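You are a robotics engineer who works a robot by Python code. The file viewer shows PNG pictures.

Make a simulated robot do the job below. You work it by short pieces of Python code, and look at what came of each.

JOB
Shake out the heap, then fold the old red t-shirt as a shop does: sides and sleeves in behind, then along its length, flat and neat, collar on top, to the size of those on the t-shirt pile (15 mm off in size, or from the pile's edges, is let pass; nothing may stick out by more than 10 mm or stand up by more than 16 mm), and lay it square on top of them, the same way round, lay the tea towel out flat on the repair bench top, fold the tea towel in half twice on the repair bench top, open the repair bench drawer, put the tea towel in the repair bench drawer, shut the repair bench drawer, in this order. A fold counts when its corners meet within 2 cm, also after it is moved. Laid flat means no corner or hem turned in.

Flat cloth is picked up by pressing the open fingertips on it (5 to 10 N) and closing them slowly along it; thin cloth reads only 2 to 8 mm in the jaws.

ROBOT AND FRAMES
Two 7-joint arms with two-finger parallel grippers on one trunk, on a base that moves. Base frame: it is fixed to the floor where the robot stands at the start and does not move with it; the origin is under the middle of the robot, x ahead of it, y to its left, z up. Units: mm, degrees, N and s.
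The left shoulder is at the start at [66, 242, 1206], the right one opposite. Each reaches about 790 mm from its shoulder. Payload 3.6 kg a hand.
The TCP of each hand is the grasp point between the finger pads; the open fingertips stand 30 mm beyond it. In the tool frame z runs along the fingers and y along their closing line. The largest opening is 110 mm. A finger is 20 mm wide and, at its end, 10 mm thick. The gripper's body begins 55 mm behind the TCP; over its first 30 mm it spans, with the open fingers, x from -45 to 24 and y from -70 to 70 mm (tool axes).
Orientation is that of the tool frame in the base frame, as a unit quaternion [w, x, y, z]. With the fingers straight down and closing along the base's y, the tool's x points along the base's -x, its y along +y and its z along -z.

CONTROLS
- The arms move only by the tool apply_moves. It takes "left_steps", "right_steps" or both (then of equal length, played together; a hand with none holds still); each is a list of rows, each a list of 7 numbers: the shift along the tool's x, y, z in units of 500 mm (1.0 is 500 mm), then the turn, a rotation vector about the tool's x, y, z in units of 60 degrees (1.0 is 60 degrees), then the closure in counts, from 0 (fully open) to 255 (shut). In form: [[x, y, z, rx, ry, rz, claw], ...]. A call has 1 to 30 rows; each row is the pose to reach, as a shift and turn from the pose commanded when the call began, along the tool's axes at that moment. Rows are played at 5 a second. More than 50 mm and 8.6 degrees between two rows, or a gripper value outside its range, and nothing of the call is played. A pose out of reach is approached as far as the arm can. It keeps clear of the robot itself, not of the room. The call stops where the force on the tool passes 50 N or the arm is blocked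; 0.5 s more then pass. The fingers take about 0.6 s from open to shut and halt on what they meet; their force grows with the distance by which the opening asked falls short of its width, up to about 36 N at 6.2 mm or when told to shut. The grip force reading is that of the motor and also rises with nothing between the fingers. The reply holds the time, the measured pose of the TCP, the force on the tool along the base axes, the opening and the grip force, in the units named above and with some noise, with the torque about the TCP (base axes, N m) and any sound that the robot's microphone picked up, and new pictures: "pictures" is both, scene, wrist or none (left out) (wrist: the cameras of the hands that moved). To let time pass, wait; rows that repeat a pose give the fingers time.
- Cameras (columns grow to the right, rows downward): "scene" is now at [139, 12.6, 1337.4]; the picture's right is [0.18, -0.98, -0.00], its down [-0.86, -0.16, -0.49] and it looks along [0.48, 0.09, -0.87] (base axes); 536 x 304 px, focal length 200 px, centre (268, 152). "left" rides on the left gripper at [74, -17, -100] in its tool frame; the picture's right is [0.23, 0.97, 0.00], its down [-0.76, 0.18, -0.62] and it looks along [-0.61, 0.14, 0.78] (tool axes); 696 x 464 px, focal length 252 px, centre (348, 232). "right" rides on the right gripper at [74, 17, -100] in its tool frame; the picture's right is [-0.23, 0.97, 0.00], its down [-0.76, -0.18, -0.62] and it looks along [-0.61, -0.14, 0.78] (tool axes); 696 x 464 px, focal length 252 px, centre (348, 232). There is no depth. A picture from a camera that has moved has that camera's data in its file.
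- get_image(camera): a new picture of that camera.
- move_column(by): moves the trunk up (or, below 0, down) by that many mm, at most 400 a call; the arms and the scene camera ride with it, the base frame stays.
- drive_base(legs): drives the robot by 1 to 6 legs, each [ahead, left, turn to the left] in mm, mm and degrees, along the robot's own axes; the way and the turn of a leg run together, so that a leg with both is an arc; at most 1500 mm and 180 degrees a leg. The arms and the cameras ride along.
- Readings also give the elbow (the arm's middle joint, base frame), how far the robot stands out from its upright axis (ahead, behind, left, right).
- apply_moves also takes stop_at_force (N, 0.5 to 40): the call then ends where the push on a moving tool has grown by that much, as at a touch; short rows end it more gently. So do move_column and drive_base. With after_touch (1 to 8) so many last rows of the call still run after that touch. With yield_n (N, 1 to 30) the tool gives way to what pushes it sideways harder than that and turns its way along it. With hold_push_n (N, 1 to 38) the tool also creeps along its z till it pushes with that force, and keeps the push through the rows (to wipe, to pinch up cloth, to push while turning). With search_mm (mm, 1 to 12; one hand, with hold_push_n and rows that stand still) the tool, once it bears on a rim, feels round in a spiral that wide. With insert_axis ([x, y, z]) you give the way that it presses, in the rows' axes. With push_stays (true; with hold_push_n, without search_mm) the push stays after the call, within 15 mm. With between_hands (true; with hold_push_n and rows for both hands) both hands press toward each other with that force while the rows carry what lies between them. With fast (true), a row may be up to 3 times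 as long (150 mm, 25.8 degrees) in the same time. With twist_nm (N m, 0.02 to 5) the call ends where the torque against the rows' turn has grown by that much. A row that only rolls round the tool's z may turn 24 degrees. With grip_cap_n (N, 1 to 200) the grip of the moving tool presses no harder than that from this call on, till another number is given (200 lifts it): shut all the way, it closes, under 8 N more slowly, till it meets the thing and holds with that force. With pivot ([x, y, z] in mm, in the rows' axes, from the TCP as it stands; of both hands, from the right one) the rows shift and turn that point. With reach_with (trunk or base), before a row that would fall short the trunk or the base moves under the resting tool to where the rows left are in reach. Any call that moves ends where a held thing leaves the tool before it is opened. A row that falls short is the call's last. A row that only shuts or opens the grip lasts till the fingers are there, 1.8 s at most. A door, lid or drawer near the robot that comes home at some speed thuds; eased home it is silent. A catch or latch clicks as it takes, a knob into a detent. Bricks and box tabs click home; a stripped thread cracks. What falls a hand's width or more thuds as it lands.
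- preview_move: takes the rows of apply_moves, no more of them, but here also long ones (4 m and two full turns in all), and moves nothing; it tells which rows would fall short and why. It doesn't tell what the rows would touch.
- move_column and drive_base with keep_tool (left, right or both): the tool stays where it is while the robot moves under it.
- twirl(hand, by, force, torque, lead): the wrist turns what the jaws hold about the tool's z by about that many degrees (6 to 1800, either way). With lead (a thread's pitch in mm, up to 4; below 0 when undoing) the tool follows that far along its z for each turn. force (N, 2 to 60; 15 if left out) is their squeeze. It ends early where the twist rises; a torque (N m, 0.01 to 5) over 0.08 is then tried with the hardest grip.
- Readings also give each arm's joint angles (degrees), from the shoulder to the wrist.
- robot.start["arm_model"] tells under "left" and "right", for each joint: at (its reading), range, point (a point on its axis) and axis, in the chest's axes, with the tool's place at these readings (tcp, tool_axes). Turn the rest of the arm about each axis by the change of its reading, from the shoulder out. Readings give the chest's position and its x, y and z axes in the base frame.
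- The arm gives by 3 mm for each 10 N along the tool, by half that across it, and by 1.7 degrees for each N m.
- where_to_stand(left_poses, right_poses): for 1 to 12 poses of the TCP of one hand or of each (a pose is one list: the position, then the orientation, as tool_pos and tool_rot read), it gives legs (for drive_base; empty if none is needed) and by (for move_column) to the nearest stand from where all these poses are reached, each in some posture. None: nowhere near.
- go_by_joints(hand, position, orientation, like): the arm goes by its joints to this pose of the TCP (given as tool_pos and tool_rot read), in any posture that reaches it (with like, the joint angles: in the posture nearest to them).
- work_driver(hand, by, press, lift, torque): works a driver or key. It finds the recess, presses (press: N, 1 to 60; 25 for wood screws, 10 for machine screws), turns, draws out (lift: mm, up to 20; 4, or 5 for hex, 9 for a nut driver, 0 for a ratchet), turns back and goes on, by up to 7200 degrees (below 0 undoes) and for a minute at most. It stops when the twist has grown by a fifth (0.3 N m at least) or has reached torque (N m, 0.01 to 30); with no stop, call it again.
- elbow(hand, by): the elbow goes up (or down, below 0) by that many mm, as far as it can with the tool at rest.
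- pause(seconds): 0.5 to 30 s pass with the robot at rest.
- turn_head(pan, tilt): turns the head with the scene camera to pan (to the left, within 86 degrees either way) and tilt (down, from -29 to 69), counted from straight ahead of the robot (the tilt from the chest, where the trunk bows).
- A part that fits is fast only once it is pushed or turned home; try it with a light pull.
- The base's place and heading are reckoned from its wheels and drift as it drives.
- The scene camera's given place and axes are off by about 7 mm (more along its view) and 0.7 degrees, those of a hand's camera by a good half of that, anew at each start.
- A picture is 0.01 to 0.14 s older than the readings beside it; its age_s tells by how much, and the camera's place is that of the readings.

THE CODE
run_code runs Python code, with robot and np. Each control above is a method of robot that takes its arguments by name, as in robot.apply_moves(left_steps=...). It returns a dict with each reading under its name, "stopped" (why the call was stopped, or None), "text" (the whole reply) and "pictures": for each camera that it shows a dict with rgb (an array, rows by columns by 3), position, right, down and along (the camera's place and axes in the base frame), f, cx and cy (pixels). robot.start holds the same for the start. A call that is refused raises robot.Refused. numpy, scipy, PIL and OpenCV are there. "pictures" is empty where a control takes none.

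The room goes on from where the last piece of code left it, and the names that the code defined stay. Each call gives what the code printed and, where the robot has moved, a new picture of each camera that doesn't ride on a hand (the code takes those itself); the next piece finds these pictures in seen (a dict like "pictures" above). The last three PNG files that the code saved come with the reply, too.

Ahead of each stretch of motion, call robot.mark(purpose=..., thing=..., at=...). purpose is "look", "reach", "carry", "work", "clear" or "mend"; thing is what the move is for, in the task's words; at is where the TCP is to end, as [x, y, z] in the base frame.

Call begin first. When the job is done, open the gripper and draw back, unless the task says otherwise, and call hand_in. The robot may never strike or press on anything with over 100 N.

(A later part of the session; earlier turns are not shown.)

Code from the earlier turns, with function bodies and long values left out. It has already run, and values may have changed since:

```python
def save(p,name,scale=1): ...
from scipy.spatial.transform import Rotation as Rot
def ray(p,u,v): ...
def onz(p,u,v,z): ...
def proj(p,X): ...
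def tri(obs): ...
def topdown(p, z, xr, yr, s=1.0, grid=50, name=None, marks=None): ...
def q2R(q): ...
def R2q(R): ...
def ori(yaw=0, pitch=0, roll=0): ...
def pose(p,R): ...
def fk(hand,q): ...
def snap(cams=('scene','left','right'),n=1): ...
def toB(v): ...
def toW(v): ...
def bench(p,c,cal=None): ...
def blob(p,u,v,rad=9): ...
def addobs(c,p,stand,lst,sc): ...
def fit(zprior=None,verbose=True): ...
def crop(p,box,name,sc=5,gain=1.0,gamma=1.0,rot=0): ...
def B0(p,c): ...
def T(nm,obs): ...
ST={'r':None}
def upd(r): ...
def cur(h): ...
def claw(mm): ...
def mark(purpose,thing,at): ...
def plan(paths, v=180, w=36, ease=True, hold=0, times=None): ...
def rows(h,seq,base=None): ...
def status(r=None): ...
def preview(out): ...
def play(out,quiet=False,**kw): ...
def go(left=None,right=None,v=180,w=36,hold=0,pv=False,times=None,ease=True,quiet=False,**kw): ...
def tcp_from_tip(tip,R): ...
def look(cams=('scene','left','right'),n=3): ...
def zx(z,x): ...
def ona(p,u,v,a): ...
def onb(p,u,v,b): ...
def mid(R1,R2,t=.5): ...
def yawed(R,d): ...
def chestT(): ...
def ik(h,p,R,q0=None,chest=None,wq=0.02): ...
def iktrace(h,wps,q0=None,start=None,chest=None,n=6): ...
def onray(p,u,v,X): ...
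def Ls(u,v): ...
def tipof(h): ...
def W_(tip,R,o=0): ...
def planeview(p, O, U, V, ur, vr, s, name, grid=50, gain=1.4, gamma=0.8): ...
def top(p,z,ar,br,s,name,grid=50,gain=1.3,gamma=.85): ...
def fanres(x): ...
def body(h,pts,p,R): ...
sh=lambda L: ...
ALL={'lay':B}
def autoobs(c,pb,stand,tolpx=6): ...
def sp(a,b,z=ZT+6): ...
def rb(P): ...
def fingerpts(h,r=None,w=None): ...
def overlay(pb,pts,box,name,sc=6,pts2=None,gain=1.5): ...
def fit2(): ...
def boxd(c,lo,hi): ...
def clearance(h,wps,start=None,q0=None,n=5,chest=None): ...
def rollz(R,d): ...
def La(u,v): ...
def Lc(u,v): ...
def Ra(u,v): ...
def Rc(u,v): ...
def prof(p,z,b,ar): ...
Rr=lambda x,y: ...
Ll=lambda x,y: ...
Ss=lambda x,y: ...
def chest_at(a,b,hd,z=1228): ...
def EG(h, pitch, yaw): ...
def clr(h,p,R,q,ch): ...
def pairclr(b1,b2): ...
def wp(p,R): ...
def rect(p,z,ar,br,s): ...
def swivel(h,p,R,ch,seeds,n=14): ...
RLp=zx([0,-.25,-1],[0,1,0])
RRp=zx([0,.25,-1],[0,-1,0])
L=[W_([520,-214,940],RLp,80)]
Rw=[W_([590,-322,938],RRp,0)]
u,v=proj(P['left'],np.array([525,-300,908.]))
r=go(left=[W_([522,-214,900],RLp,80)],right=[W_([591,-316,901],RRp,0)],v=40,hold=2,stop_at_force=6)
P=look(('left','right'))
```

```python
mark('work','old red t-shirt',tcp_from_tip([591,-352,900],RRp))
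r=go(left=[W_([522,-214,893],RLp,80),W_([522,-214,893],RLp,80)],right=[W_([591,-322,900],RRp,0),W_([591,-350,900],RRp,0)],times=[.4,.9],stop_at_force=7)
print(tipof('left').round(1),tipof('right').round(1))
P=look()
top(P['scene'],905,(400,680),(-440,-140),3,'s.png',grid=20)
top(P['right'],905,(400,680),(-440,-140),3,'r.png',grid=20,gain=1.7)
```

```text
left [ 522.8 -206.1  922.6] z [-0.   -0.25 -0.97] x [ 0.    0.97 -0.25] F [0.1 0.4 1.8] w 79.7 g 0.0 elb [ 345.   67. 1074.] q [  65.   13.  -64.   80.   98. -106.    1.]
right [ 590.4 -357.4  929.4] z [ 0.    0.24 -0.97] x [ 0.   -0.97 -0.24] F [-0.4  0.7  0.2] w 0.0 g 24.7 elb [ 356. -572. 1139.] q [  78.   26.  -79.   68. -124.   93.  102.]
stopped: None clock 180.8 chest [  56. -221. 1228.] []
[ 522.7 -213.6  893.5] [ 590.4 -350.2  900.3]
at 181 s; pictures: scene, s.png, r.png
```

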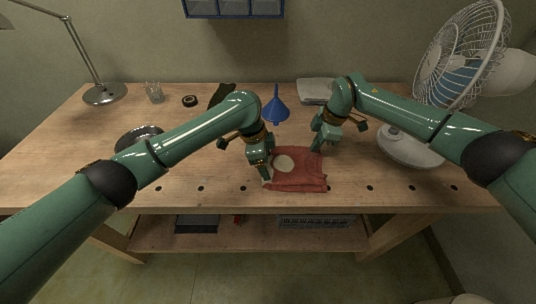

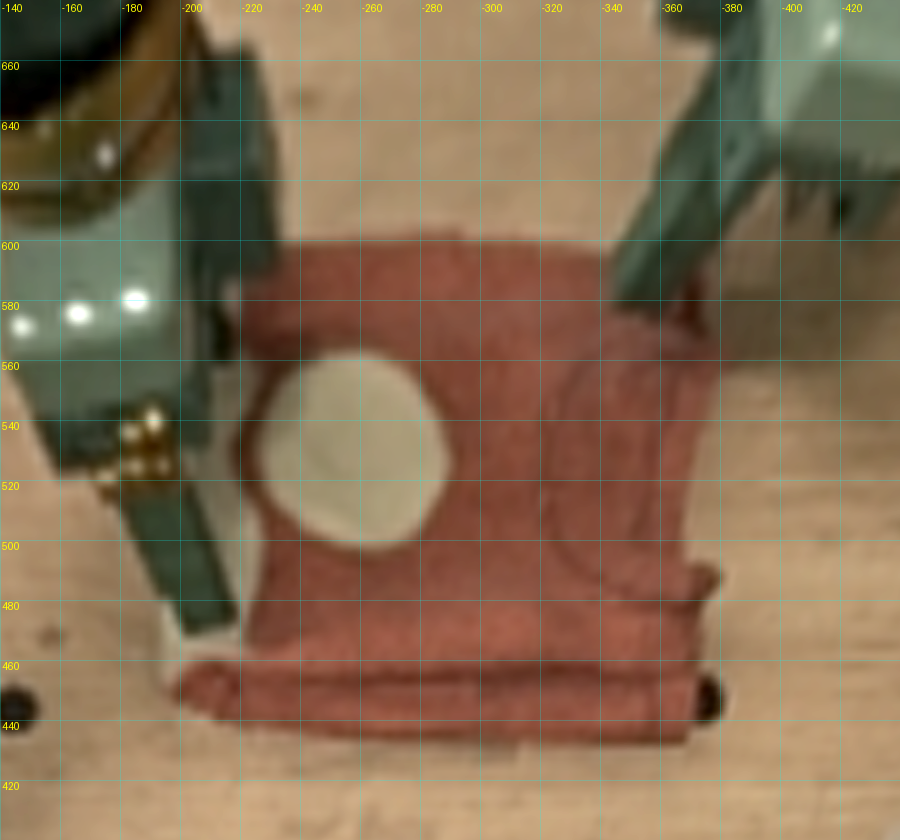

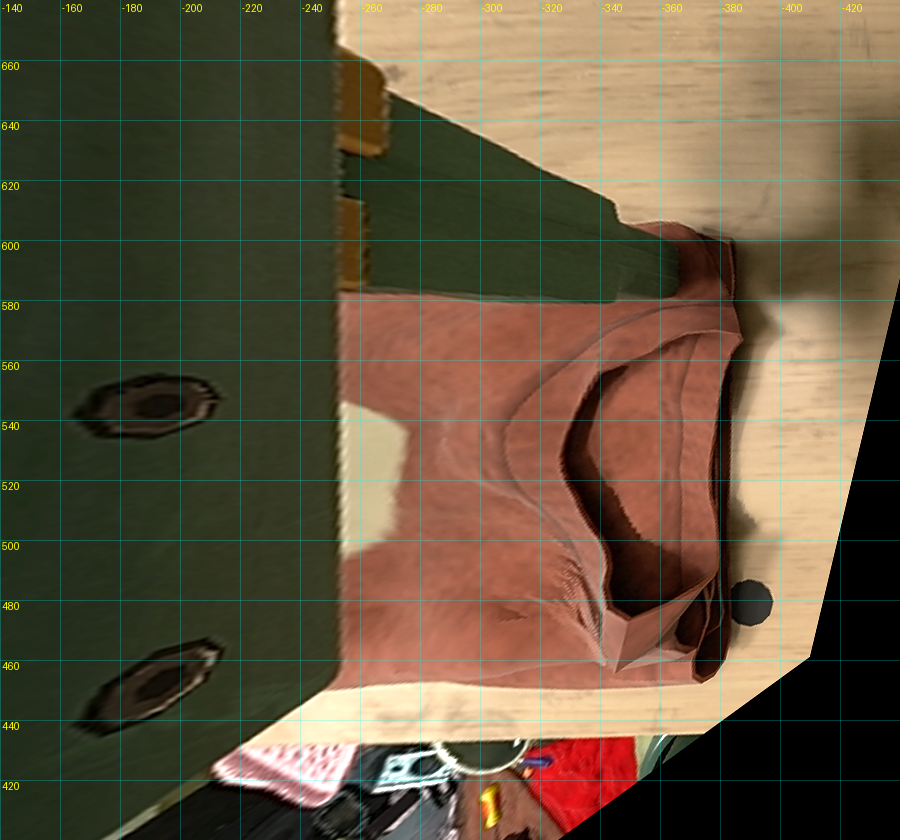

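```python
Rw=[W_([591,-356,903],RRp),W_([580,-356,932],RRp),W_([515,-334,938],RRp),W_([497,-334,908],RRp),W_([478,-354,901],RRp)]
clearance('right',Rw)
mark('work','old red t-shirt',Rw[-1][0])
r=go(right=Rw,times=[.2,.35,.5,.45,.8],stop_at_force=None) if False else go(right=Rw,times=[.2,.35,.5,.45,.8])
P=look()
top(P['scene'],905,(400,680),(-440,-140),3,'s.png',grid=20)
top(P['right'],905,(400,680),(-440,-140),3,'r.png',grid=20,gain=1.6)
```

```text
right [ 591. -363.  932.] q [  78.   26.  -79.   68. -123.   93.  102.] err 0.0 elb [ 355. -576. 1141.] fan/funnel/bench/other [ 69. 142.  91. 249.]
right [ 580. -363.  961.] q [  81.   29.  -78.   74. -123.   96.  104.] err 0.0 elb [ 353. -589. 1154.] fan/funnel/bench/other [ 67. 149.  99. 246.]
right [ 515. -341.  967.] q [  78.   35.  -78.   94. -127.   97.  118.] err 0.0 elb [ 337. -616. 1146.] fan/funnel/bench/other [ 71. 169. 123. 255.]
right [ 497. -341.  937.] q [  74.   36.  -78.   97. -129.   94.  121.] err 0.0 elb [ 328. -622. 1129.] fan/funnel/bench/other [ 92. 193.  98. 301.]
right [ 478. -361.  930.] q [  72.   41.  -78.  103. -129.   92.  122.] err 0.0 elb [ 311. -644. 1126.] fan/funnel/bench/other [ 99. 197.  91. 327.]
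left [ 522.7 -206.2  922.6] z [-0.   -0.25 -0.97] x [ 0.    0.97 -0.25] F [-0.2  0.4  1.6] w 79.7 g 0.1 elb [ 345.   67. 1074.] q [  65.   13.  -64.   80.   98. -106.    1.]
right [ 478.2 -361.   929.5] z [ 0.01  0.25 -0.97] x [-0.   -0.97 -0.25] F [-0.   0.7  0.4] w 0.0 g 24.8 elb [ 310. -644. 1122.] q [  71.   40.  -77.  103. -131.   93.  122.]
stopped: None clock 183.4 chest [  56. -222. 1228.] []
at 184 s; pictures: scene, s.png, r.png
```

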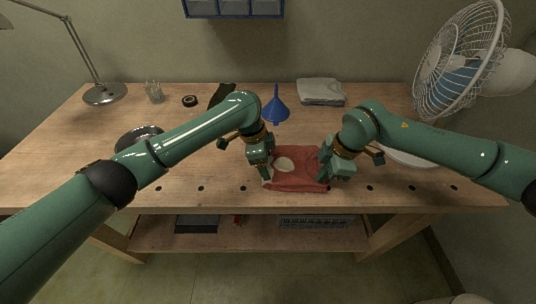

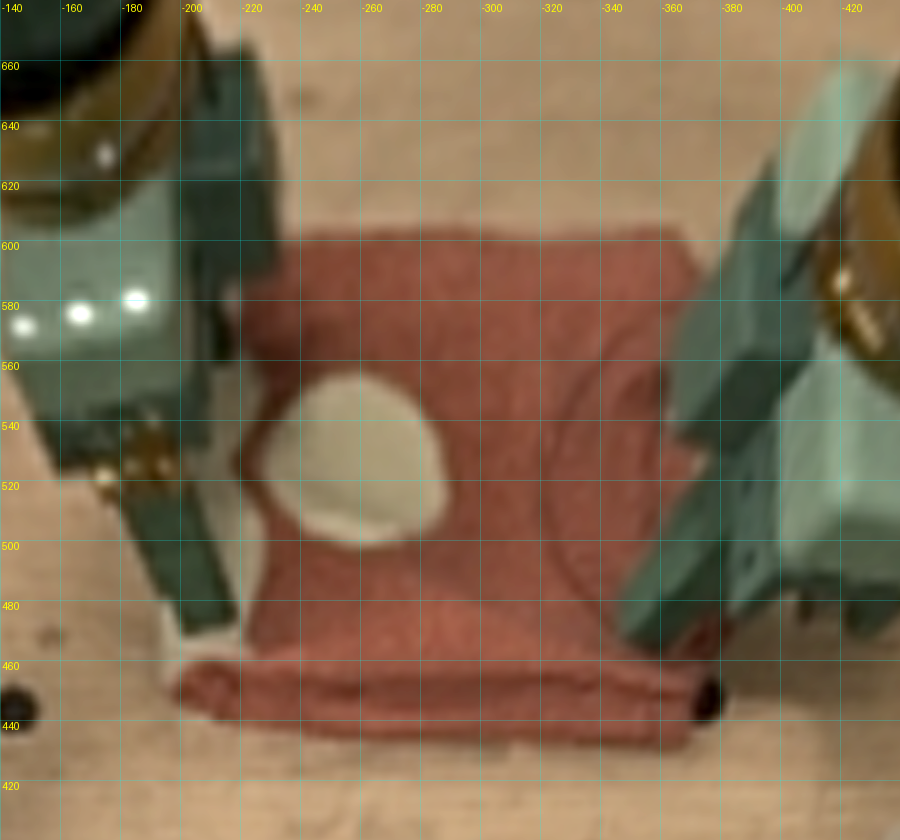

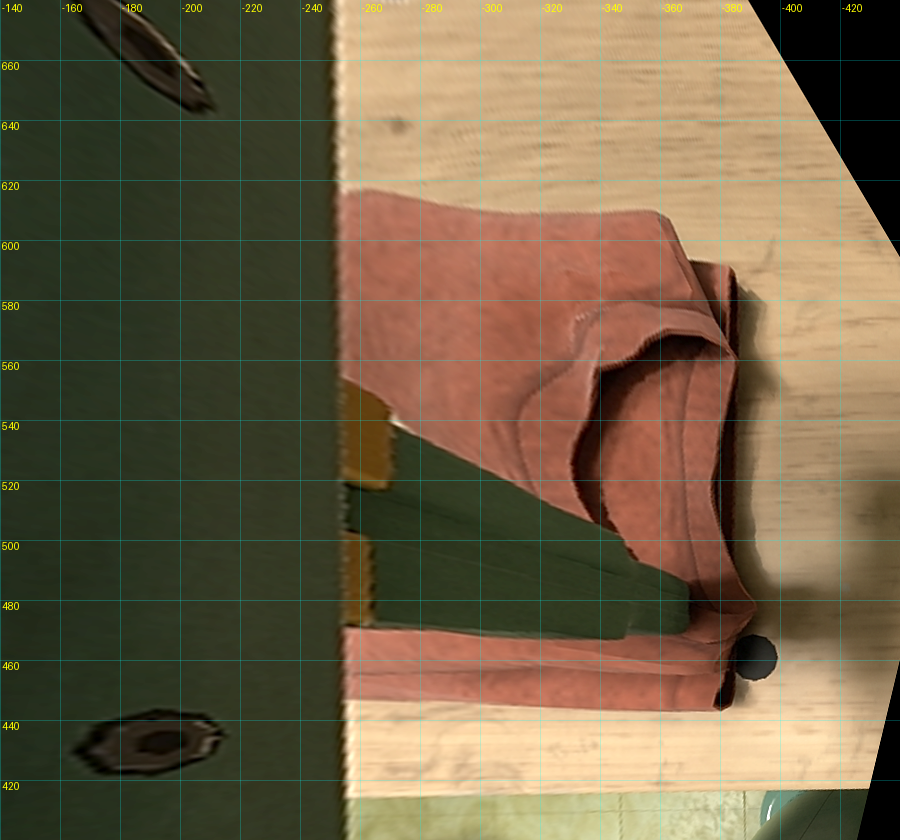

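```python
mark('work','old red t-shirt',tcp_from_tip([445,-354,892],RRp))
r=go(left=[W_([522,-214,891.5],RLp,80)],right=[W_([478,-354,893],RRp,0)],times=[.4],hold=1,stop_at_force=7)
if not r['stopped']:
    r=go(left=[W_([489,-214,891.5],RLp,80)],right=[W_([445,-354,893],RRp,0)],times=[.8])
P=look()
top(P['scene'],905,(360,640),(-440,-140),3,'s.png',grid=20)
top(P['right'],905,(360,640),(-440,-140),3,'r.png',grid=20,gain=1.6)
top(P['left'],905,(360,640),(-440,-140),3,'l.png',grid=20,gain=1.4)
```

```text
left [ 521.6 -207.   921.2] z [-0.   -0.24 -0.97] x [ 0.    0.97 -0.24] F [0.3 0.6 3. ] w 79.5 g 0.1 elb [ 346.   66. 1074.] q [  65.   13.  -64.   80.   98. -107.    1.]
right [ 478.2 -361.   924.3] z [-0.    0.25 -0.97] x [-0.   -0.97 -0.25] F [0.9 1.3 6.1] w 0.0 g 24.1 elb [ 309. -643. 1119.] q [  70.   40.  -77.  102. -130.   93.  121.]
stopped: None clock 184.6 chest [  56. -221. 1229.] []
left [ 488.9 -206.7  920.2] z [ 0.   -0.25 -0.97] x [ 0.    0.97 -0.25] F [ 1.1 -0.   3.1] w 79.5 g 0.1 elb [ 335.   82. 1062.] q [  62.   16.  -65.   90.   97. -108.    8.]
right [ 446.4 -361.9  923.7] z [ 0.    0.24 -0.97] x [-0.   -0.97 -0.24] F [2.3 0.3 8.2] w 0.0 g 24.6 elb [ 297. -657. 1116.] q [  68.   43.  -77.  110. -133.   93.  126.]
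stopped: None clock 185.9 chest [  56. -222. 1228.] []
at 186 s; pictures: scene, s.png, r.png, l.png
```

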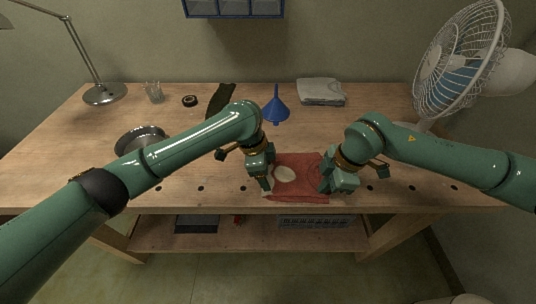

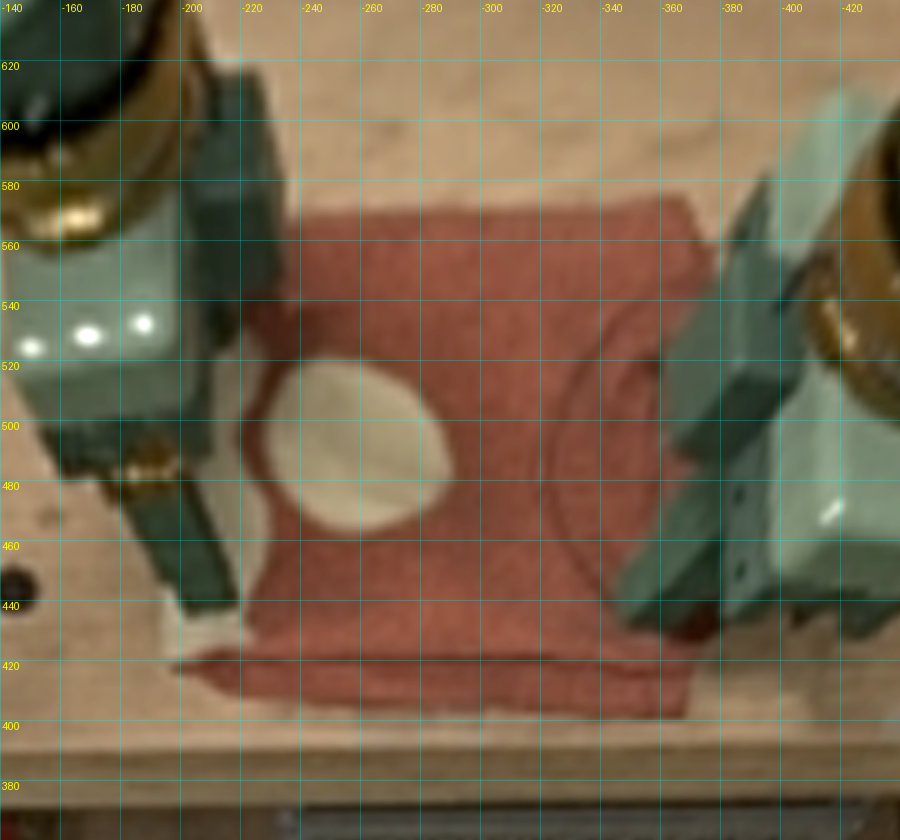

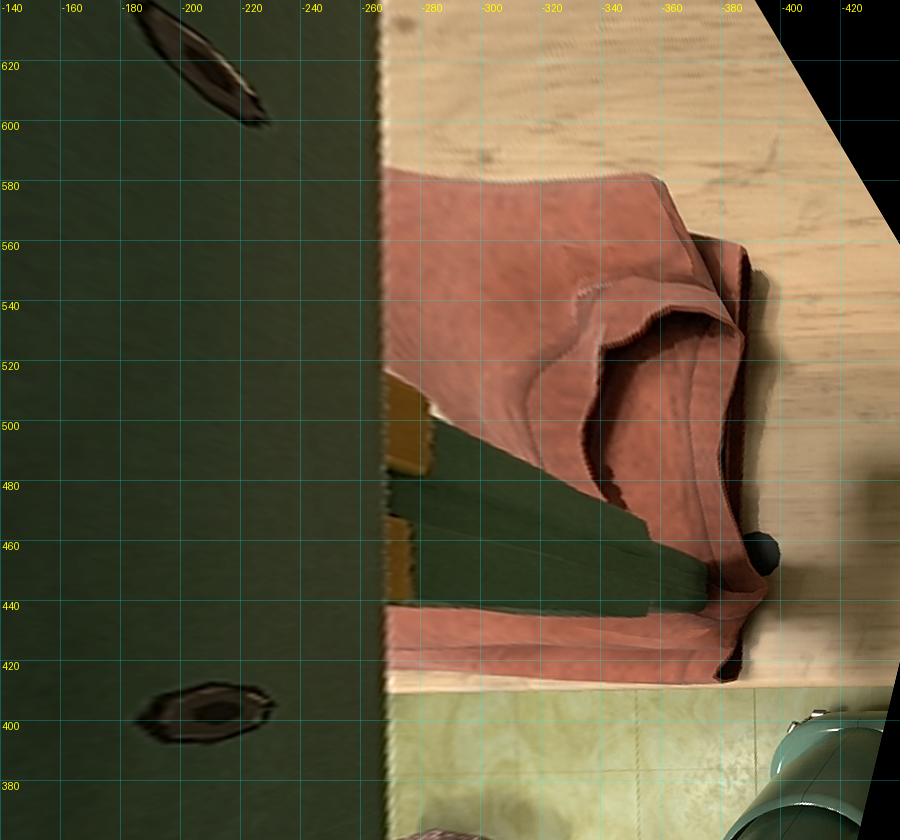

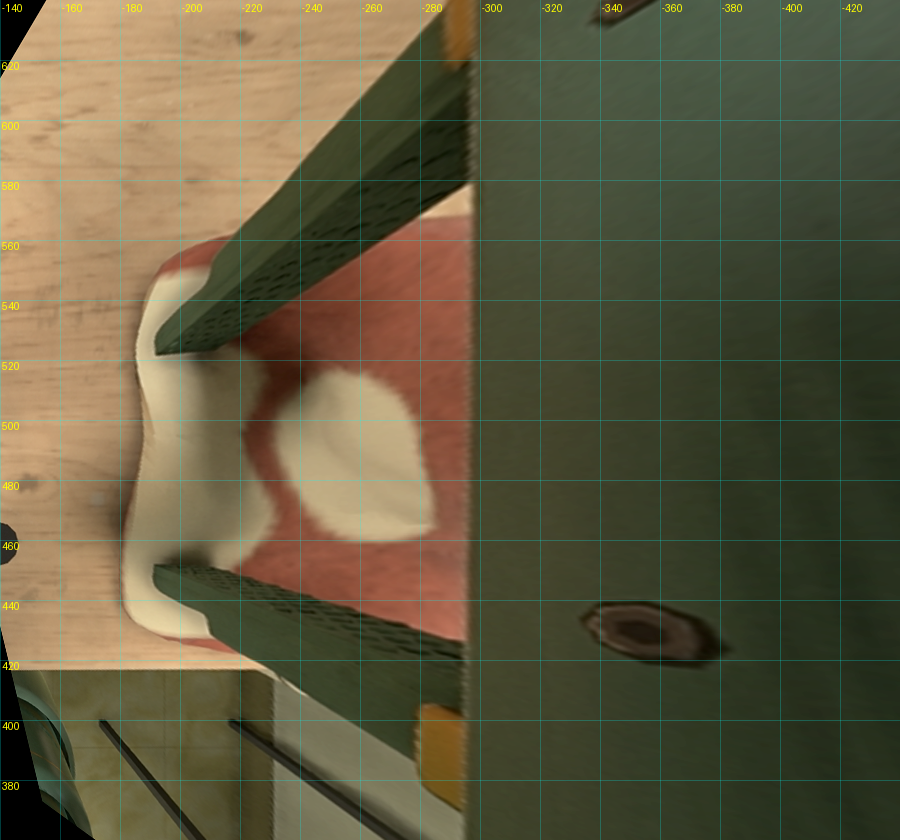

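```python
status()
mark('work','old red t-shirt',tcp_from_tip([409,-354,894],RRp))
r=go(left=[W_([450,-214,891.5],RLp,80)],right=[W_([409,-354,894],RRp,0)],times=[.9])
mark('clear','old red t-shirt',tcp_from_tip([405,-365,975],RRp))
r=go(left=[W_([450,-212,920],RLp,80),W_([440,-200,975],RLp,70)],right=[W_([409,-356,922],RRp,0),W_([405,-365,975],RRp,30)],times=[.45,.5])
P=look(); ALL['h1']=P
top(P['scene'],905,(320,600),(-440,-140),3,'s.png',grid=20)
top(P['right'],905,(320,600),(-440,-140),3,'r.png',grid=20,gain=1.5)
top(P['left'],905,(320,600),(-440,-140),3,'l.png',grid=20,gain=1.4)
print(P['right']['position'],P['left']['position'])
```

```text
left [ 488.9 -206.7  920.2] z [ 0.   -0.25 -0.97] x [ 0.    0.97 -0.25] F [ 1.1 -0.   3.1] w 79.5 g 0.1 elb [ 335.   82. 1062.] q [  62.   16.  -65.   90.   97. -108.    8.]
right [ 446.4 -361.9  923.7] z [ 0.    0.24 -0.97] x [-0.   -0.97 -0.24] F [2.3 0.3 8.2] w 0.0 g 24.6 elb [ 297. -657. 1116.] q [  68.   43.  -77.  110. -133.   93.  126.]
stopped: None clock 185.9 chest [  56. -222. 1228.] []
left [ 449.9 -206.6  920.4] z [ 0.   -0.24 -0.97] x [-0.    0.97 -0.24] F [1.  0.2 2. ] w 79.7 g 0.1 elb [ 328.   98. 1057.] q [  60.   19.  -68.  100.   97. -109.   15.]
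right [ 408.7 -361.2  922.9] z [-0.    0.24 -0.97] x [ 0.01 -0.97 -0.24] F [1.1 0.3 7.9] w 0.0 g 24.5 elb [ 284. -668. 1113.] q [  66.   46.  -77.  118. -136.   93.  131.]
stopped: None clock 187.4 chest [  56. -221. 1228.] []
left [ 440.6 -193.1 1003.8] z [-0.01 -0.24 -0.97] x [ 0.    0.97 -0.24] F [ 0.   0.2 -0.3] w 69.6 g 0.1 elb [ 349.  116. 1109.] q [  71.   23.  -67.  107.  113. -116.   26.]
right [ 404.  -372.7 1000.7] z [ 0.    0.24 -0.97] x [-0.   -0.97 -0.24] F [-0.4  0.3 -0.1] w 30.0 g 0.2 elb [ 289. -681. 1151.] q [  75.   49.  -73.  124. -129.  103.  130.]
stopped: None clock 189.0 chest [  56. -222. 1228.] []
[ 385.57679821 -469.0918745  1079.20665467] [ 425.53146268 -100.06101836 1081.91886006]
at 189 s; pictures: scene, s.png, r.png, l.png
```

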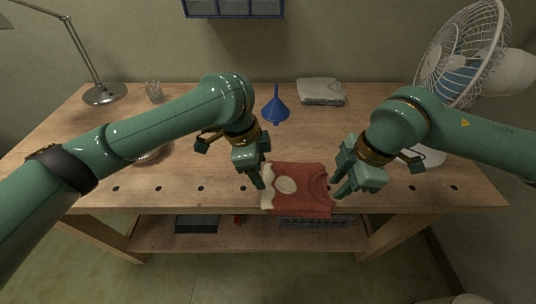

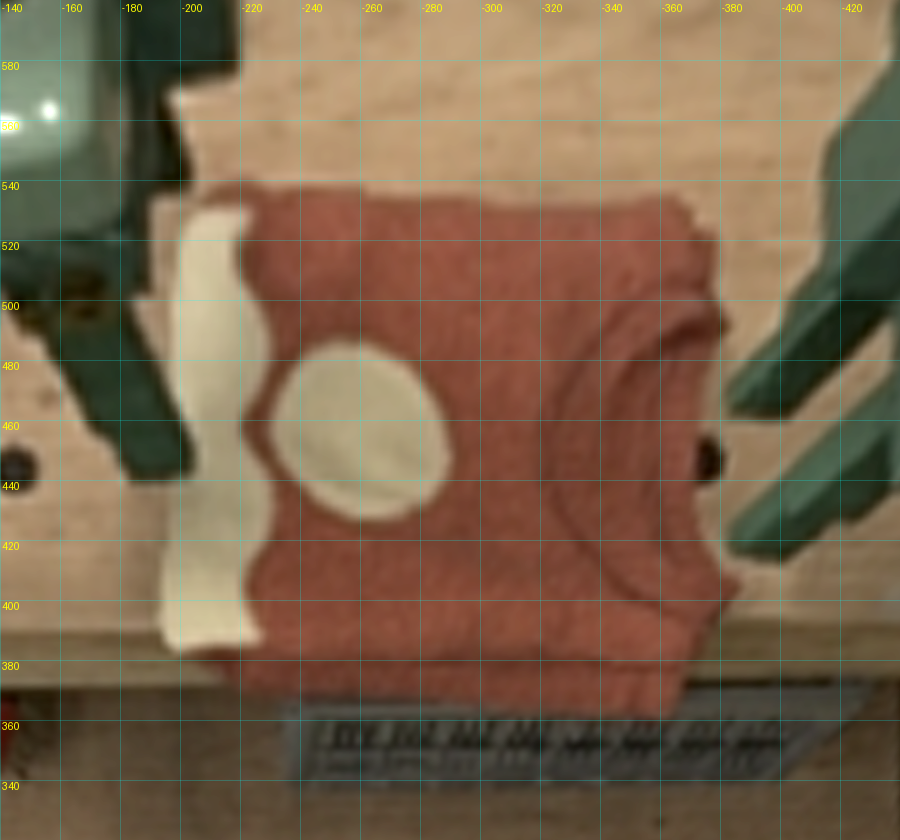

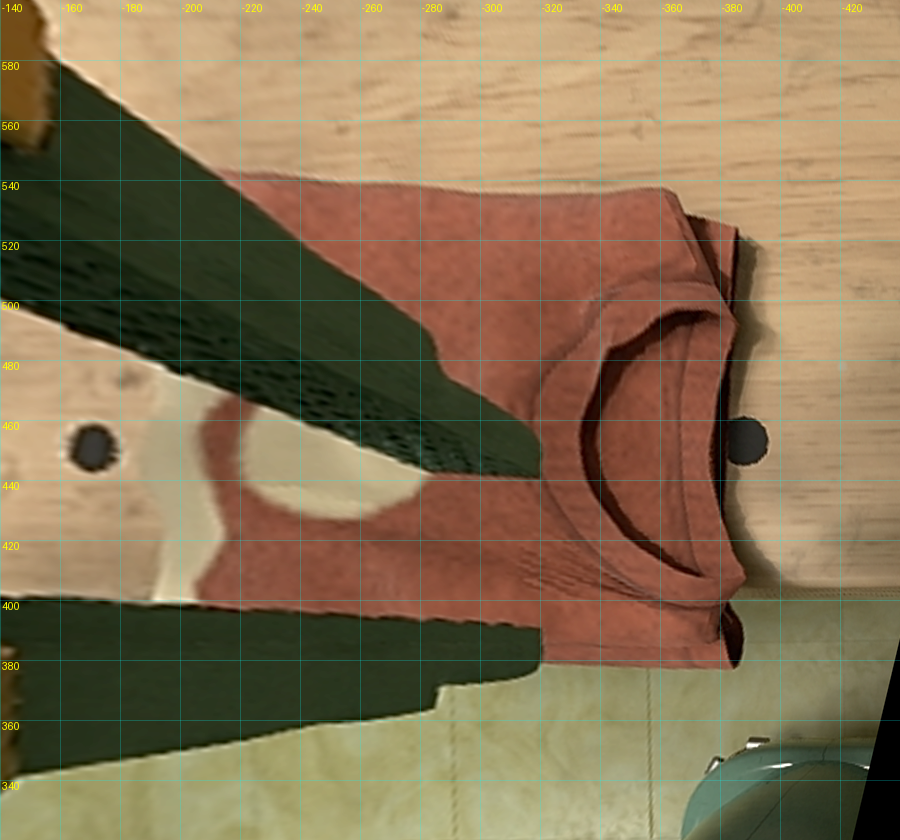

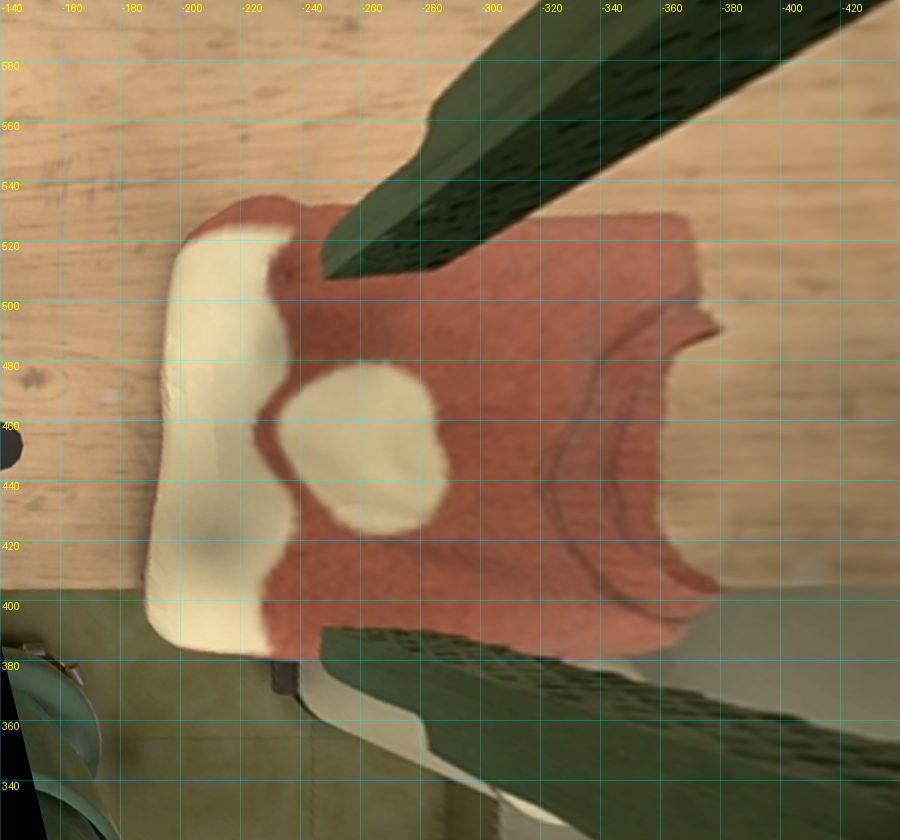

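```python
qLn=np.array(ST['r']['left_joint angles']); qRn=np.array(ST['r']['right_joint angles'])
for st in[(-120,-110,-20,1130),(-180,-100,-20,1130),(-240,-80,-20,1130),(-180,-100,-20,1080)]:
  ch=chest_at(*st)
  for pit in(25,32):
    qL,eL,pL,mL,bL=clr('left',[375,-240,905],EG('left',pit,-6),[80,15,-90,90,70,-80,20],ch)
    qR,eR,pR,mR,bR=clr('right',[375,-340,905],EG('right',pit,4),[80,30,-86,90,-140,60,110],ch)
    print(st,pit,'L',qL.round(),round(eL),pL[3].round(),'R',qR.round(),round(eR),pR[3].round(),round(pairclr(bL,bR)))
# floor behind
p=ALL['g5']['right']; 
top(p,0,(-1600,400),(-1300,1000),.4,'r.png',grid=200)
top(P['scene'],920,(780,1040),(-600,-260),3,'s.png',grid=20)
```

```text
(-120, -110, -20, 1130) 25 L [  60.   14.  -79.  113.   40. -141.   47.] 0 [283.  51. 931.] R [  81.   39.  -87.  114. -164.   57.  137.] 49 [  48. -614. 1044.] 11
(-120, -110, -20, 1130) 32 L [  63.   14.  -78.  114.   53. -143.   51.] 0 [294.  49. 947.] R [ 114.   26. -123.  114. -164.   57.  172.] 30 [ 107. -570. 1180.] 9
(-180, -100, -20, 1130) 25 L [  75.   17.  -89.  104.   45. -125.   49.] 0 [264.  61. 999.] R [  90.   31.  -97.  101. -164.   51.  146.] 36 [  28. -579. 1073.] 11
(-180, -100, -20, 1130) 32 L [  81.   17.  -91.  104.   55. -122.   50.] 0 [ 274.   60. 1024.] R [ 107.   24. -118.  101. -164.   51.  167.] 17 [  58. -553. 1149.] 9
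(-240, -80, -20, 1130) 25 L [  83.   14.  -94.   90.   42. -107.   42.] 0 [ 215.   63. 1033.] R [  85.   26.  -90.   86. -164.   44.  141.] 21 [ -15. -535. 1049.] 11
(-240, -80, -20, 1130) 32 L [  85.   14.  -93.   90.   51. -105.   39.] 0 [ 219.   63. 1047.] R [  99.   22. -110.   87. -164.   44.  160.] 3 [   6. -523. 1109.] 9
(-180, -100, -20, 1080) 25 L [  78.   17.  -82.  110.   53. -135.   49.] 0 [277.  56. 955.] R [ 113.   27. -115.  108. -164.   54.  166.] 28 [  53. -570. 1121.] 11
(-180, -100, -20, 1080) 32 L [  90.   18.  -91.  109.   68. -130.   56.] 0 [ 296.   55. 1014.] R [ 118.   24. -121.  108. -164.   54.  172.] 8 [  60. -557. 1142.] 9
at 189 s; pictures: r.png, s.png
```

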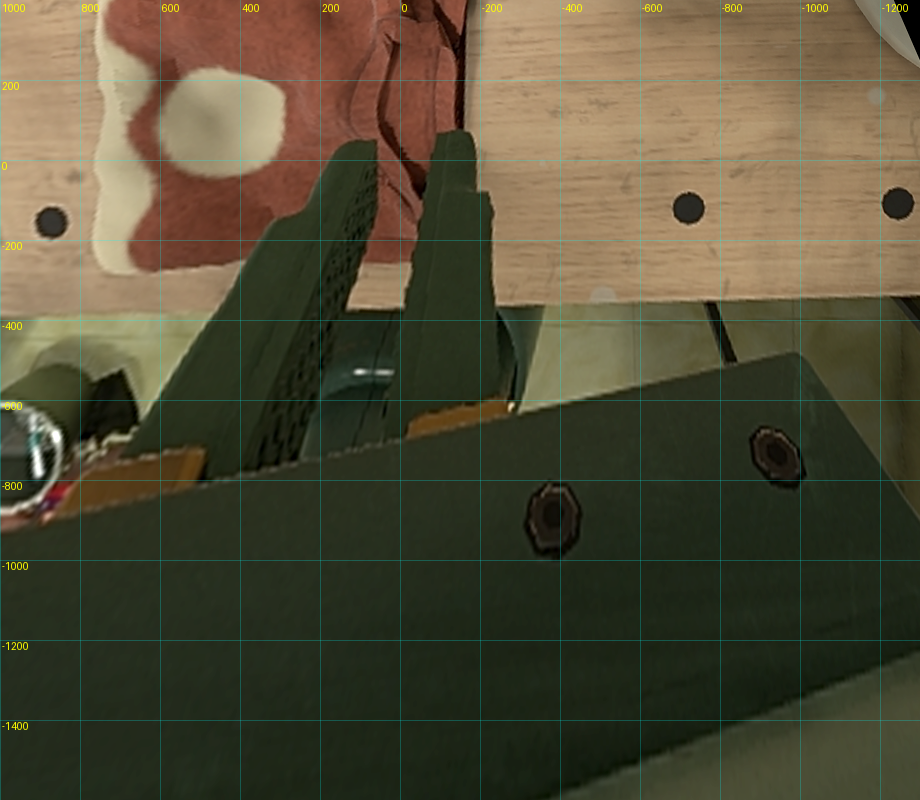

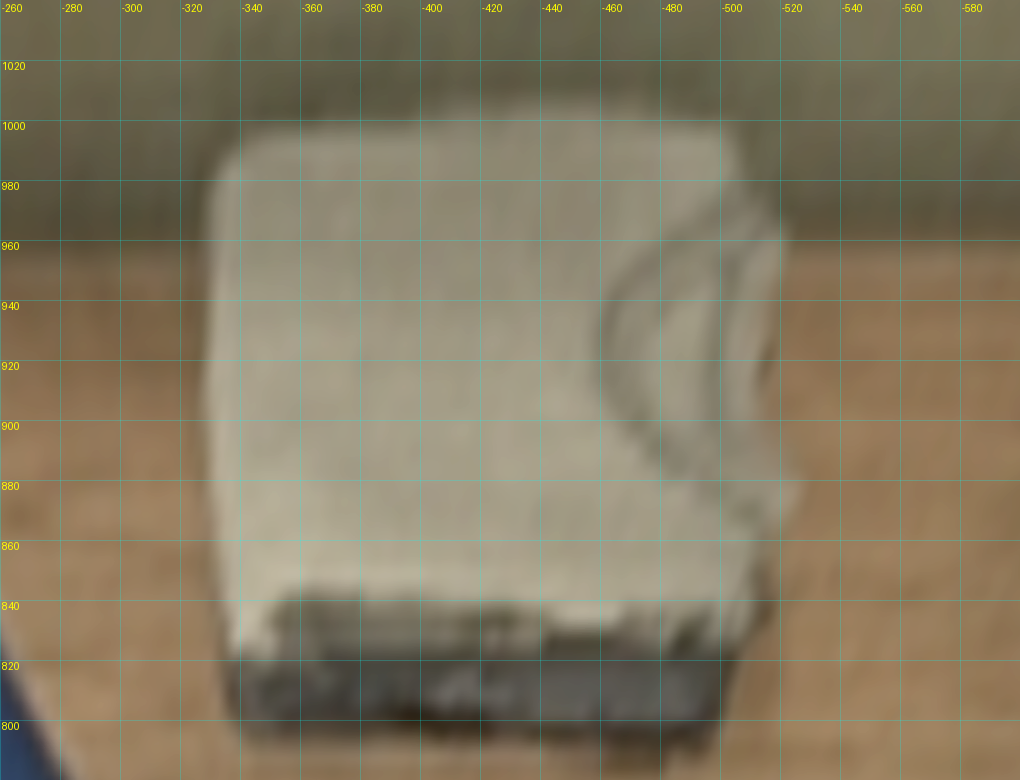

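```python
G=(-180,-105,-20,1130); F_=(140,-205,-20,1130)
ch=chest_at(*G); RL=EG('left',30,-6); RR=EG('right',30,4)
qRf=[70,35,-70,100,0,-55,-45]
qR,eR,pR,mR,bR=clr('right',[375,-348,905],RR,qRf,ch); print(qR.round(),eR,pR[3].round())
qL,eL,pL,mL,bL=clr('left',[375,-248,905],RL,[80,15,-90,90,70,-80,20],ch); print(qL.round(),eL,pL[3].round())
qPre,e,pp,m,b_=clr('right',[290,-365,950],RR,qRf,ch); print('pre',qPre.round(),e,pp[3].round())
for t in np.linspace(0,1,9):
    q=qRn+(qPre-qRn)*t; tc,Rm,pts=fk('right',q); print(round(t,2),(ch[1]@tc+ch[0]).round(),(ch[1]@Rm[:,2]).round(2))
# carry pose & drive
for t in np.linspace(0,1,6):
    st=tuple(np.array(G)+(np.array(F_)-np.array(G))*t); c=chest_at(*st); off=np.array([st[0]-F_[0],st[1]-F_[1],0])
    qR,eR,pR,mR,bR=clr('right',np.array([890,-492,1085])+off,RR,qR,c); qL,eL,pL,mL,bL=clr('left',np.array([890,-392,1085])+off,RL,qL,c)
    print(round(t,1),'R',qR.round(),round(eR),pR[3].round(),mR,'L',qL.round(),round(eL),mL)
for a,z in[(925,1060),(900,1000),(858,938),(820,965)]:
    qR,eR,pR,mR,bR=clr('right',[a,-492,z],RR,qR,c); qL,eL,pL,mL,bL=clr('left',[a,-392,z],RL,qL,c)
    print(a,'R',qR.round(),round(eR),pR[3].round(),mR,'L',qL.round(),round(eL),mL)
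```

```text
[ 60.  26. -64. 104.  33. -69. -22.] 0.010013520517695747 [  -5. -546.  950.]
[  79.   16.  -90.  103.   52. -123.   49.] 0.013439746446465341 [ 271.   52. 1016.]
pre [ 61.  39. -64. 127.  41. -82. -11.] 0.01741265805310833 [ -48. -597.  974.]
0.0 [ 140. -383.  881.] [ 0.02  0.25 -0.97]
0.12 [ 144. -308.  910.] [ 0.05  0.6  -0.8 ]
0.25 [ 153. -251.  965.] [ 0.1   0.86 -0.49]
0.38 [ 176. -225. 1030.] [ 0.23  0.96 -0.14]
0.5 [ 216. -233. 1080.] [0.44 0.88 0.14]
0.62 [ 263. -266. 1096.] [0.7  0.68 0.23]
0.75 [ 299. -306. 1070.] [0.9  0.43 0.11]
0.88 [ 310. -341. 1014.] [ 0.96  0.22 -0.17]
1.0 [ 290. -365.  950.] [ 0.86  0.06 -0.5 ]
0.0 R [ 96.  -5. -49.  30.  60. -53. -70.] 0 [ 123. -421. 1121.] [101. 241. 165. 308.] L [102.   4. -81.  52.  56. -84.   2.] 0 [259. 202. 165. 284.]
0.2 R [ 96.  -5. -49.  30.  60. -53. -71.] 0 [ 187. -441. 1121.] [ 65. 209. 165. 264.] L [102.   4. -81.  52.  56. -84.   2.] 0 [239. 152. 165. 228.]
0.4 R [ 96.  -5. -49.  30.  60. -53. -71.] 0 [ 251. -461. 1121.] [ 47. 194. 165. 221.] L [102.   4. -81.  52.  56. -84.   2.] 0 [222. 117. 165. 179.]
0.6 R [ 96.  -5. -49.  30.  60. -53. -71.] 0 [ 315. -481. 1121.] [ 40. 199. 165. 187.] L [102.   4. -81.  52.  56. -84.   2.] 0 [210. 110. 165. 126.]
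0.8 R [ 96.  -5. -49.  30.  60. -53. -71.] 0 [ 379. -501. 1121.] [ 44. 195. 165. 159.] L [102.   4. -81.  52.  56. -84.   2.] 0 [201. 102. 165.  91.]
1.0 R [ 96.  -5. -49.  30.  60. -53. -71.] 0 [ 443. -521. 1121.] [ 31. 208. 165.  95.] L [102.   4. -81.  52.  56. -84.   2.] 0 [198.  96. 165.  63.]
925 R [ 98. -12. -47.  11.  61. -38. -85.] 21 [ 448. -481. 1136.] [ 56. 208. 140.  60.] L [101.  -2. -83.  34.  53. -70.  -7.] 0 [207.  82. 140.  60.]
900 R [ 93. -12. -48.  12.  61. -37. -87.] 0 [ 447. -485. 1108.] [ 52. 174.  80.  85.] L [ 95.   3. -85.  48.  48. -75.   5.] 0 [199.  31.  80.  85.]
858 R [ 74.   2. -48.  50.  43. -48. -63.] 0 [ 410. -551. 1005.] [ 37. 154.  18. 127.] L [ 88.   6. -88.  61.  43. -82.  17.] 0 [183.  26.  18. 127.]
820 R [ 69.   9. -46.  70.  43. -61. -54.] 0 [ 387. -580.  984.] [ 28. 167.  45. 165.] L [ 89.   9. -85.  73.  47. -95.  23.] 0 [180.  50.  45. 162.]
at 189 s; pictures: none, as the robot has not moved
```

```python
mark('reach','old red t-shirt',[375,-348,905])
r=upd(robot.drive_base(legs=[[-207,79,-18]],keep_tool='left')); status(); print(r['robot x, y, heading'])
if not r['stopped']:
    r=upd(robot.move_column(by=-98,keep_tool='left')); status(); print(r['chest axes'])
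ch=chestT()
qRn=np.array(ST['r']['right_joint angles'])
qPre,e,pp,m,b_=clr('right',[300,-360,940],RR,qRf,ch); print('pre',qPre.round(),e,pp[3].round())
bL=clr('left',*cur('left'),None,ch)[4]
for t in np.linspace(0,1,9):
    q=qRn+(qPre-qRn)*t; tc,Rm,pts=fk('right',q); p=ch[1]@tc+ch[0]; R=Rot.from_matrix(ch[1]@Rm)
    print(round(t,2),p.round(),(ch[1]@Rm[:,2]).round(2),round(pairclr(bL,body('right',pts@ch[1].T+ch[0],p,R))))
```

```text
left [ 438.9 -193.4 1003.1] z [-0.   -0.24 -0.97] x [ 0.    0.97 -0.24] F [ 0.3  0.4 -0.1] w 69.6 g 0.0 elb [ 253.   69. 1138.] q [  77.   16.  -57.   62.  104. -112.    2.]
right [ 145.3 -375.4 1000.6] z [ 0.07  0.23 -0.97] x [-0.3  -0.92 -0.24] F [-0.3  0.4 -0.4] w 30.0 g 0.1 elb [ -61. -632. 1151.] q [  74.   49.  -73.  124. -129.  102.  130.]
stopped: None clock 194.0 chest [-139. -124. 1229.] []
[-160.9, -136.2, -10.8]
left [ 439.1 -193.9 1004.2] z [-0.   -0.24 -0.97] x [ 0.    0.97 -0.24] F [ 0.3  0.5 -0.2] w 69.6 g 0.0 elb [ 296.   82. 1086.] q [  91.   21.  -59.   74.  121. -125.   19.]
right [ 145.4 -375.9  902.6] z [ 0.07  0.23 -0.97] x [-0.3  -0.92 -0.24] F [-0.3  0.3 -0.3] w 30.0 g 0.0 elb [ -44. -640. 1021.] q [  70.   49.  -63.  131. -136.  111.  130.]
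stopped: None clock 196.0 chest [-107. -134. 1130.] []
[[0.9626, -0.1782, -0.2038], [0.1821, 0.9833, 0.0001], [0.2004, -0.0372, 0.979]]
pre [ 58.  38. -62. 129.  39. -85. -10.] 0.018250879192714134 [ -29. -597.  958.]
0.0 [ 145. -376.  903.] [ 0.07  0.23 -0.97] 223
0.12 [ 142. -303.  927.] [ 0.05  0.58 -0.81] 186
0.25 [ 143. -243.  979.] [ 0.05  0.86 -0.5 ] 168
0.38 [ 161. -215. 1045.] [ 0.14  0.98 -0.12] 153
0.5 [ 202. -222. 1098.] [0.35 0.92 0.19] 141
0.62 [ 256. -255. 1112.] [0.63 0.71 0.31] 88
0.75 [ 301. -296. 1080.] [0.87 0.46 0.17] 69
0.88 [ 319. -333. 1014.] [ 0.96  0.23 -0.14] 111
1.0 [ 300. -360.  940.] [ 0.86  0.06 -0.5 ] 133
at 196 s; pictures: scene
```

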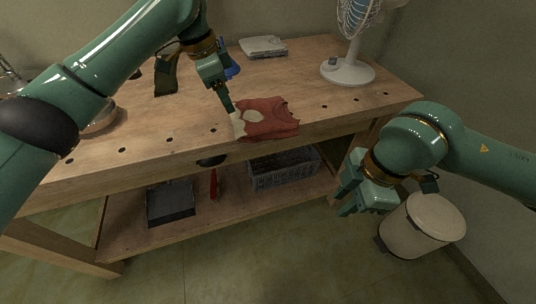

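```python
def gbj(h,p,R,like):
    w_=wp(p,R); r=upd(robot.go_by_joints(hand=h,position=[float(x) for x in w_[:3]],orientation=[float(x) for x in w_[3:]],like=[float(x) for x in like])); status(); return r
mark('reach','old red t-shirt',[300,-356,940])
r=gbj('right',[300,-356,940],RR,qPre)
```

```text
left [ 439.  -193.8 1003.8] z [-0.   -0.24 -0.97] x [ 0.    0.97 -0.24] F [0.1 0.6 0.1] w 69.6 g 0.1 elb [ 295.   82. 1086.] q [  91.   21.  -58.   74.  121. -124.   19.]
right [ 299.5 -356.   939.5] z [ 0.86  0.06 -0.5 ] x [ 0.07 -1.   -0.  ] F [1.4 1.2 0.6] w 30.0 g 0.1 elb [ -25. -598.  965.] q [ 60.  39. -64. 129.  38. -85.  -8.]
stopped: None clock 200.1 chest [-108. -134. 1131.] []
at 200 s; pictures: scene
```

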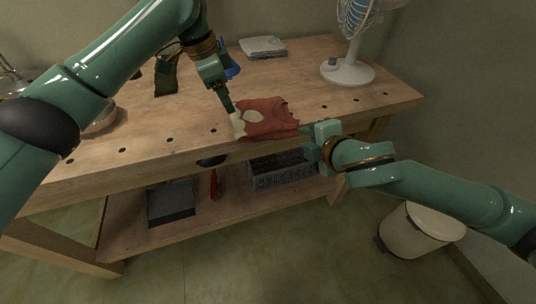

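```python
P=look(); ALL['h2']=P
top(P['left'],905,(320,600),(-440,-140),3,'l.png',grid=20,gain=1.4)
crop(P['right'],(100,0,600,330),'r.png',2,1.4,.85)
top(P['scene'],905,(320,600),(-440,-140),3,'s.png',grid=20)
print(P['right']['position'],P['left']['position'])
```

```text
[ 208.48703266 -437.1715446   972.30422916] [ 423.7387566  -100.73174918 1081.92362215]
at 200 s; pictures: l.png, r.png, s.png
```

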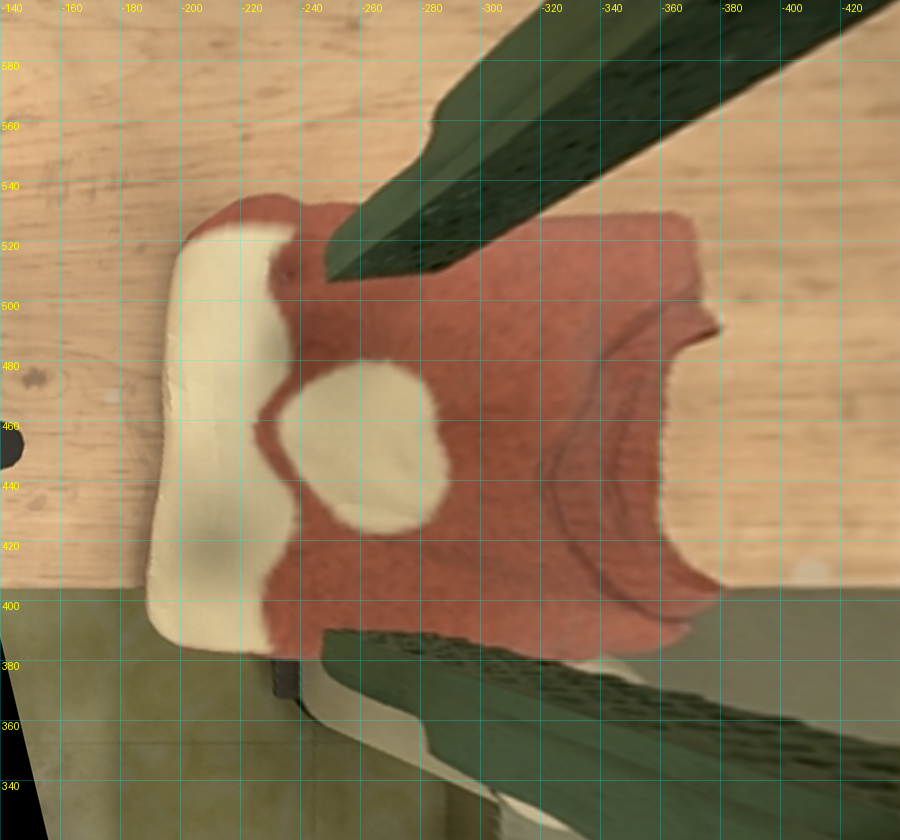

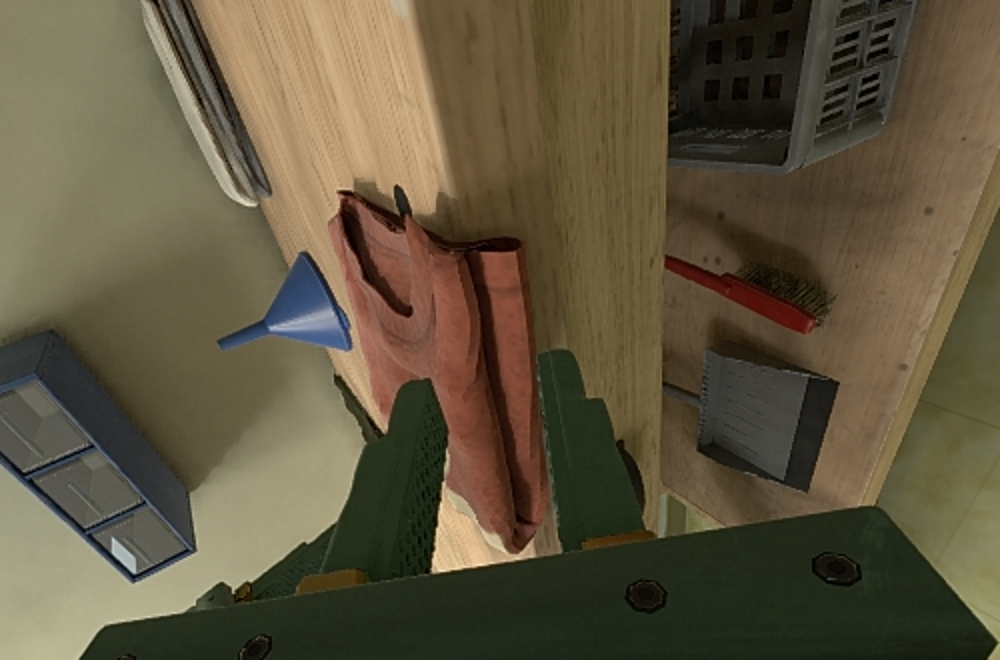

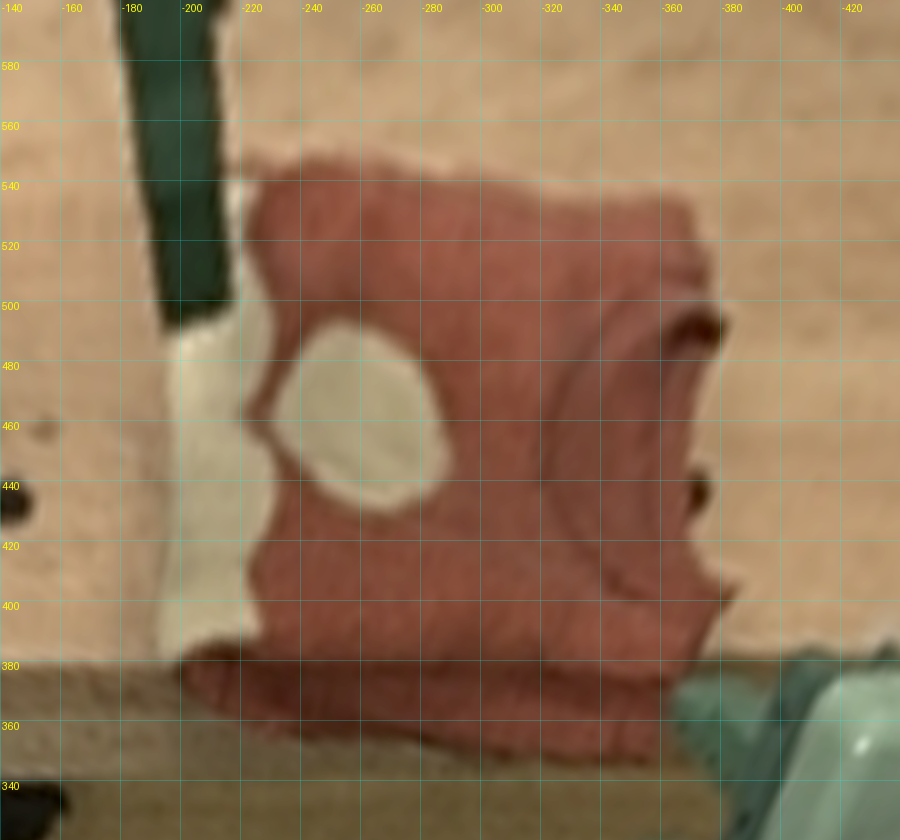

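```python
L=[([385,-205,985],mid(cur('left')[1],RL,.45),70),([318,-240,925],RL,64)]
Rw=[([306,-355,935],RR,45),([318,-352,922],RR,64)]
clearance('left',L)
r=go(left=L,right=Rw,pv=True); print(r['text'])
if 'every row is in reach' in r['text']:
    mark('reach','old red t-shirt',L[-1][0])
    r=go(left=L,right=Rw,w=38)
    P=look(); ALL['h3']=P
    for c in('left','right'):
        planeview(P[c],[380,0,0],[0,-1,0],[0,0,1],(150,430),(820,960),3.5,c[0]+'.png',20); print(P[c]['position'])
```

```text
left [ 385 -205  985] q [  86.   25.  -67.  105.   95. -124.   37.] err 0.0 elb [ 291.  102. 1060.] fan/funnel/bench/other [374. 281. 147. 216.]
left [ 318 -240  925] q [  78.   13.  -89.  115.   67. -147.   66.] err 0.0 elb [ 268.   43. 1003.] fan/funnel/bench/other [380. 325. 123. 213.]
rows 9
PREVIEW every row is in reach
every row is in reach
left [ 317.6 -240.1  924.8] z [ 0.86 -0.09 -0.5 ] x [ 0.1   0.99 -0.01] F [-0.   0.7 -0.3] w 63.6 g 0.1 elb [ 274.   41. 1014.] q [  81.   13.  -91.  115.   69. -147.   69.]
right [ 318.4 -352.   922.1] z [ 0.87  0.06 -0.5 ] x [ 0.07 -1.   -0.  ] F [1.6 1.3 0.7] w 65.0 g 0.0 elb [ -17. -589.  957.] q [ 60.  36. -65. 124.  35. -81. -10.]
stopped: None clock 202.5 chest [-107. -134. 1130.] []
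[ 233.04359544 -159.5686994   959.70658816]
[ 227.18369378 -433.07720446  954.70312965]
at 203 s; pictures: scene, l.png, r.png
```

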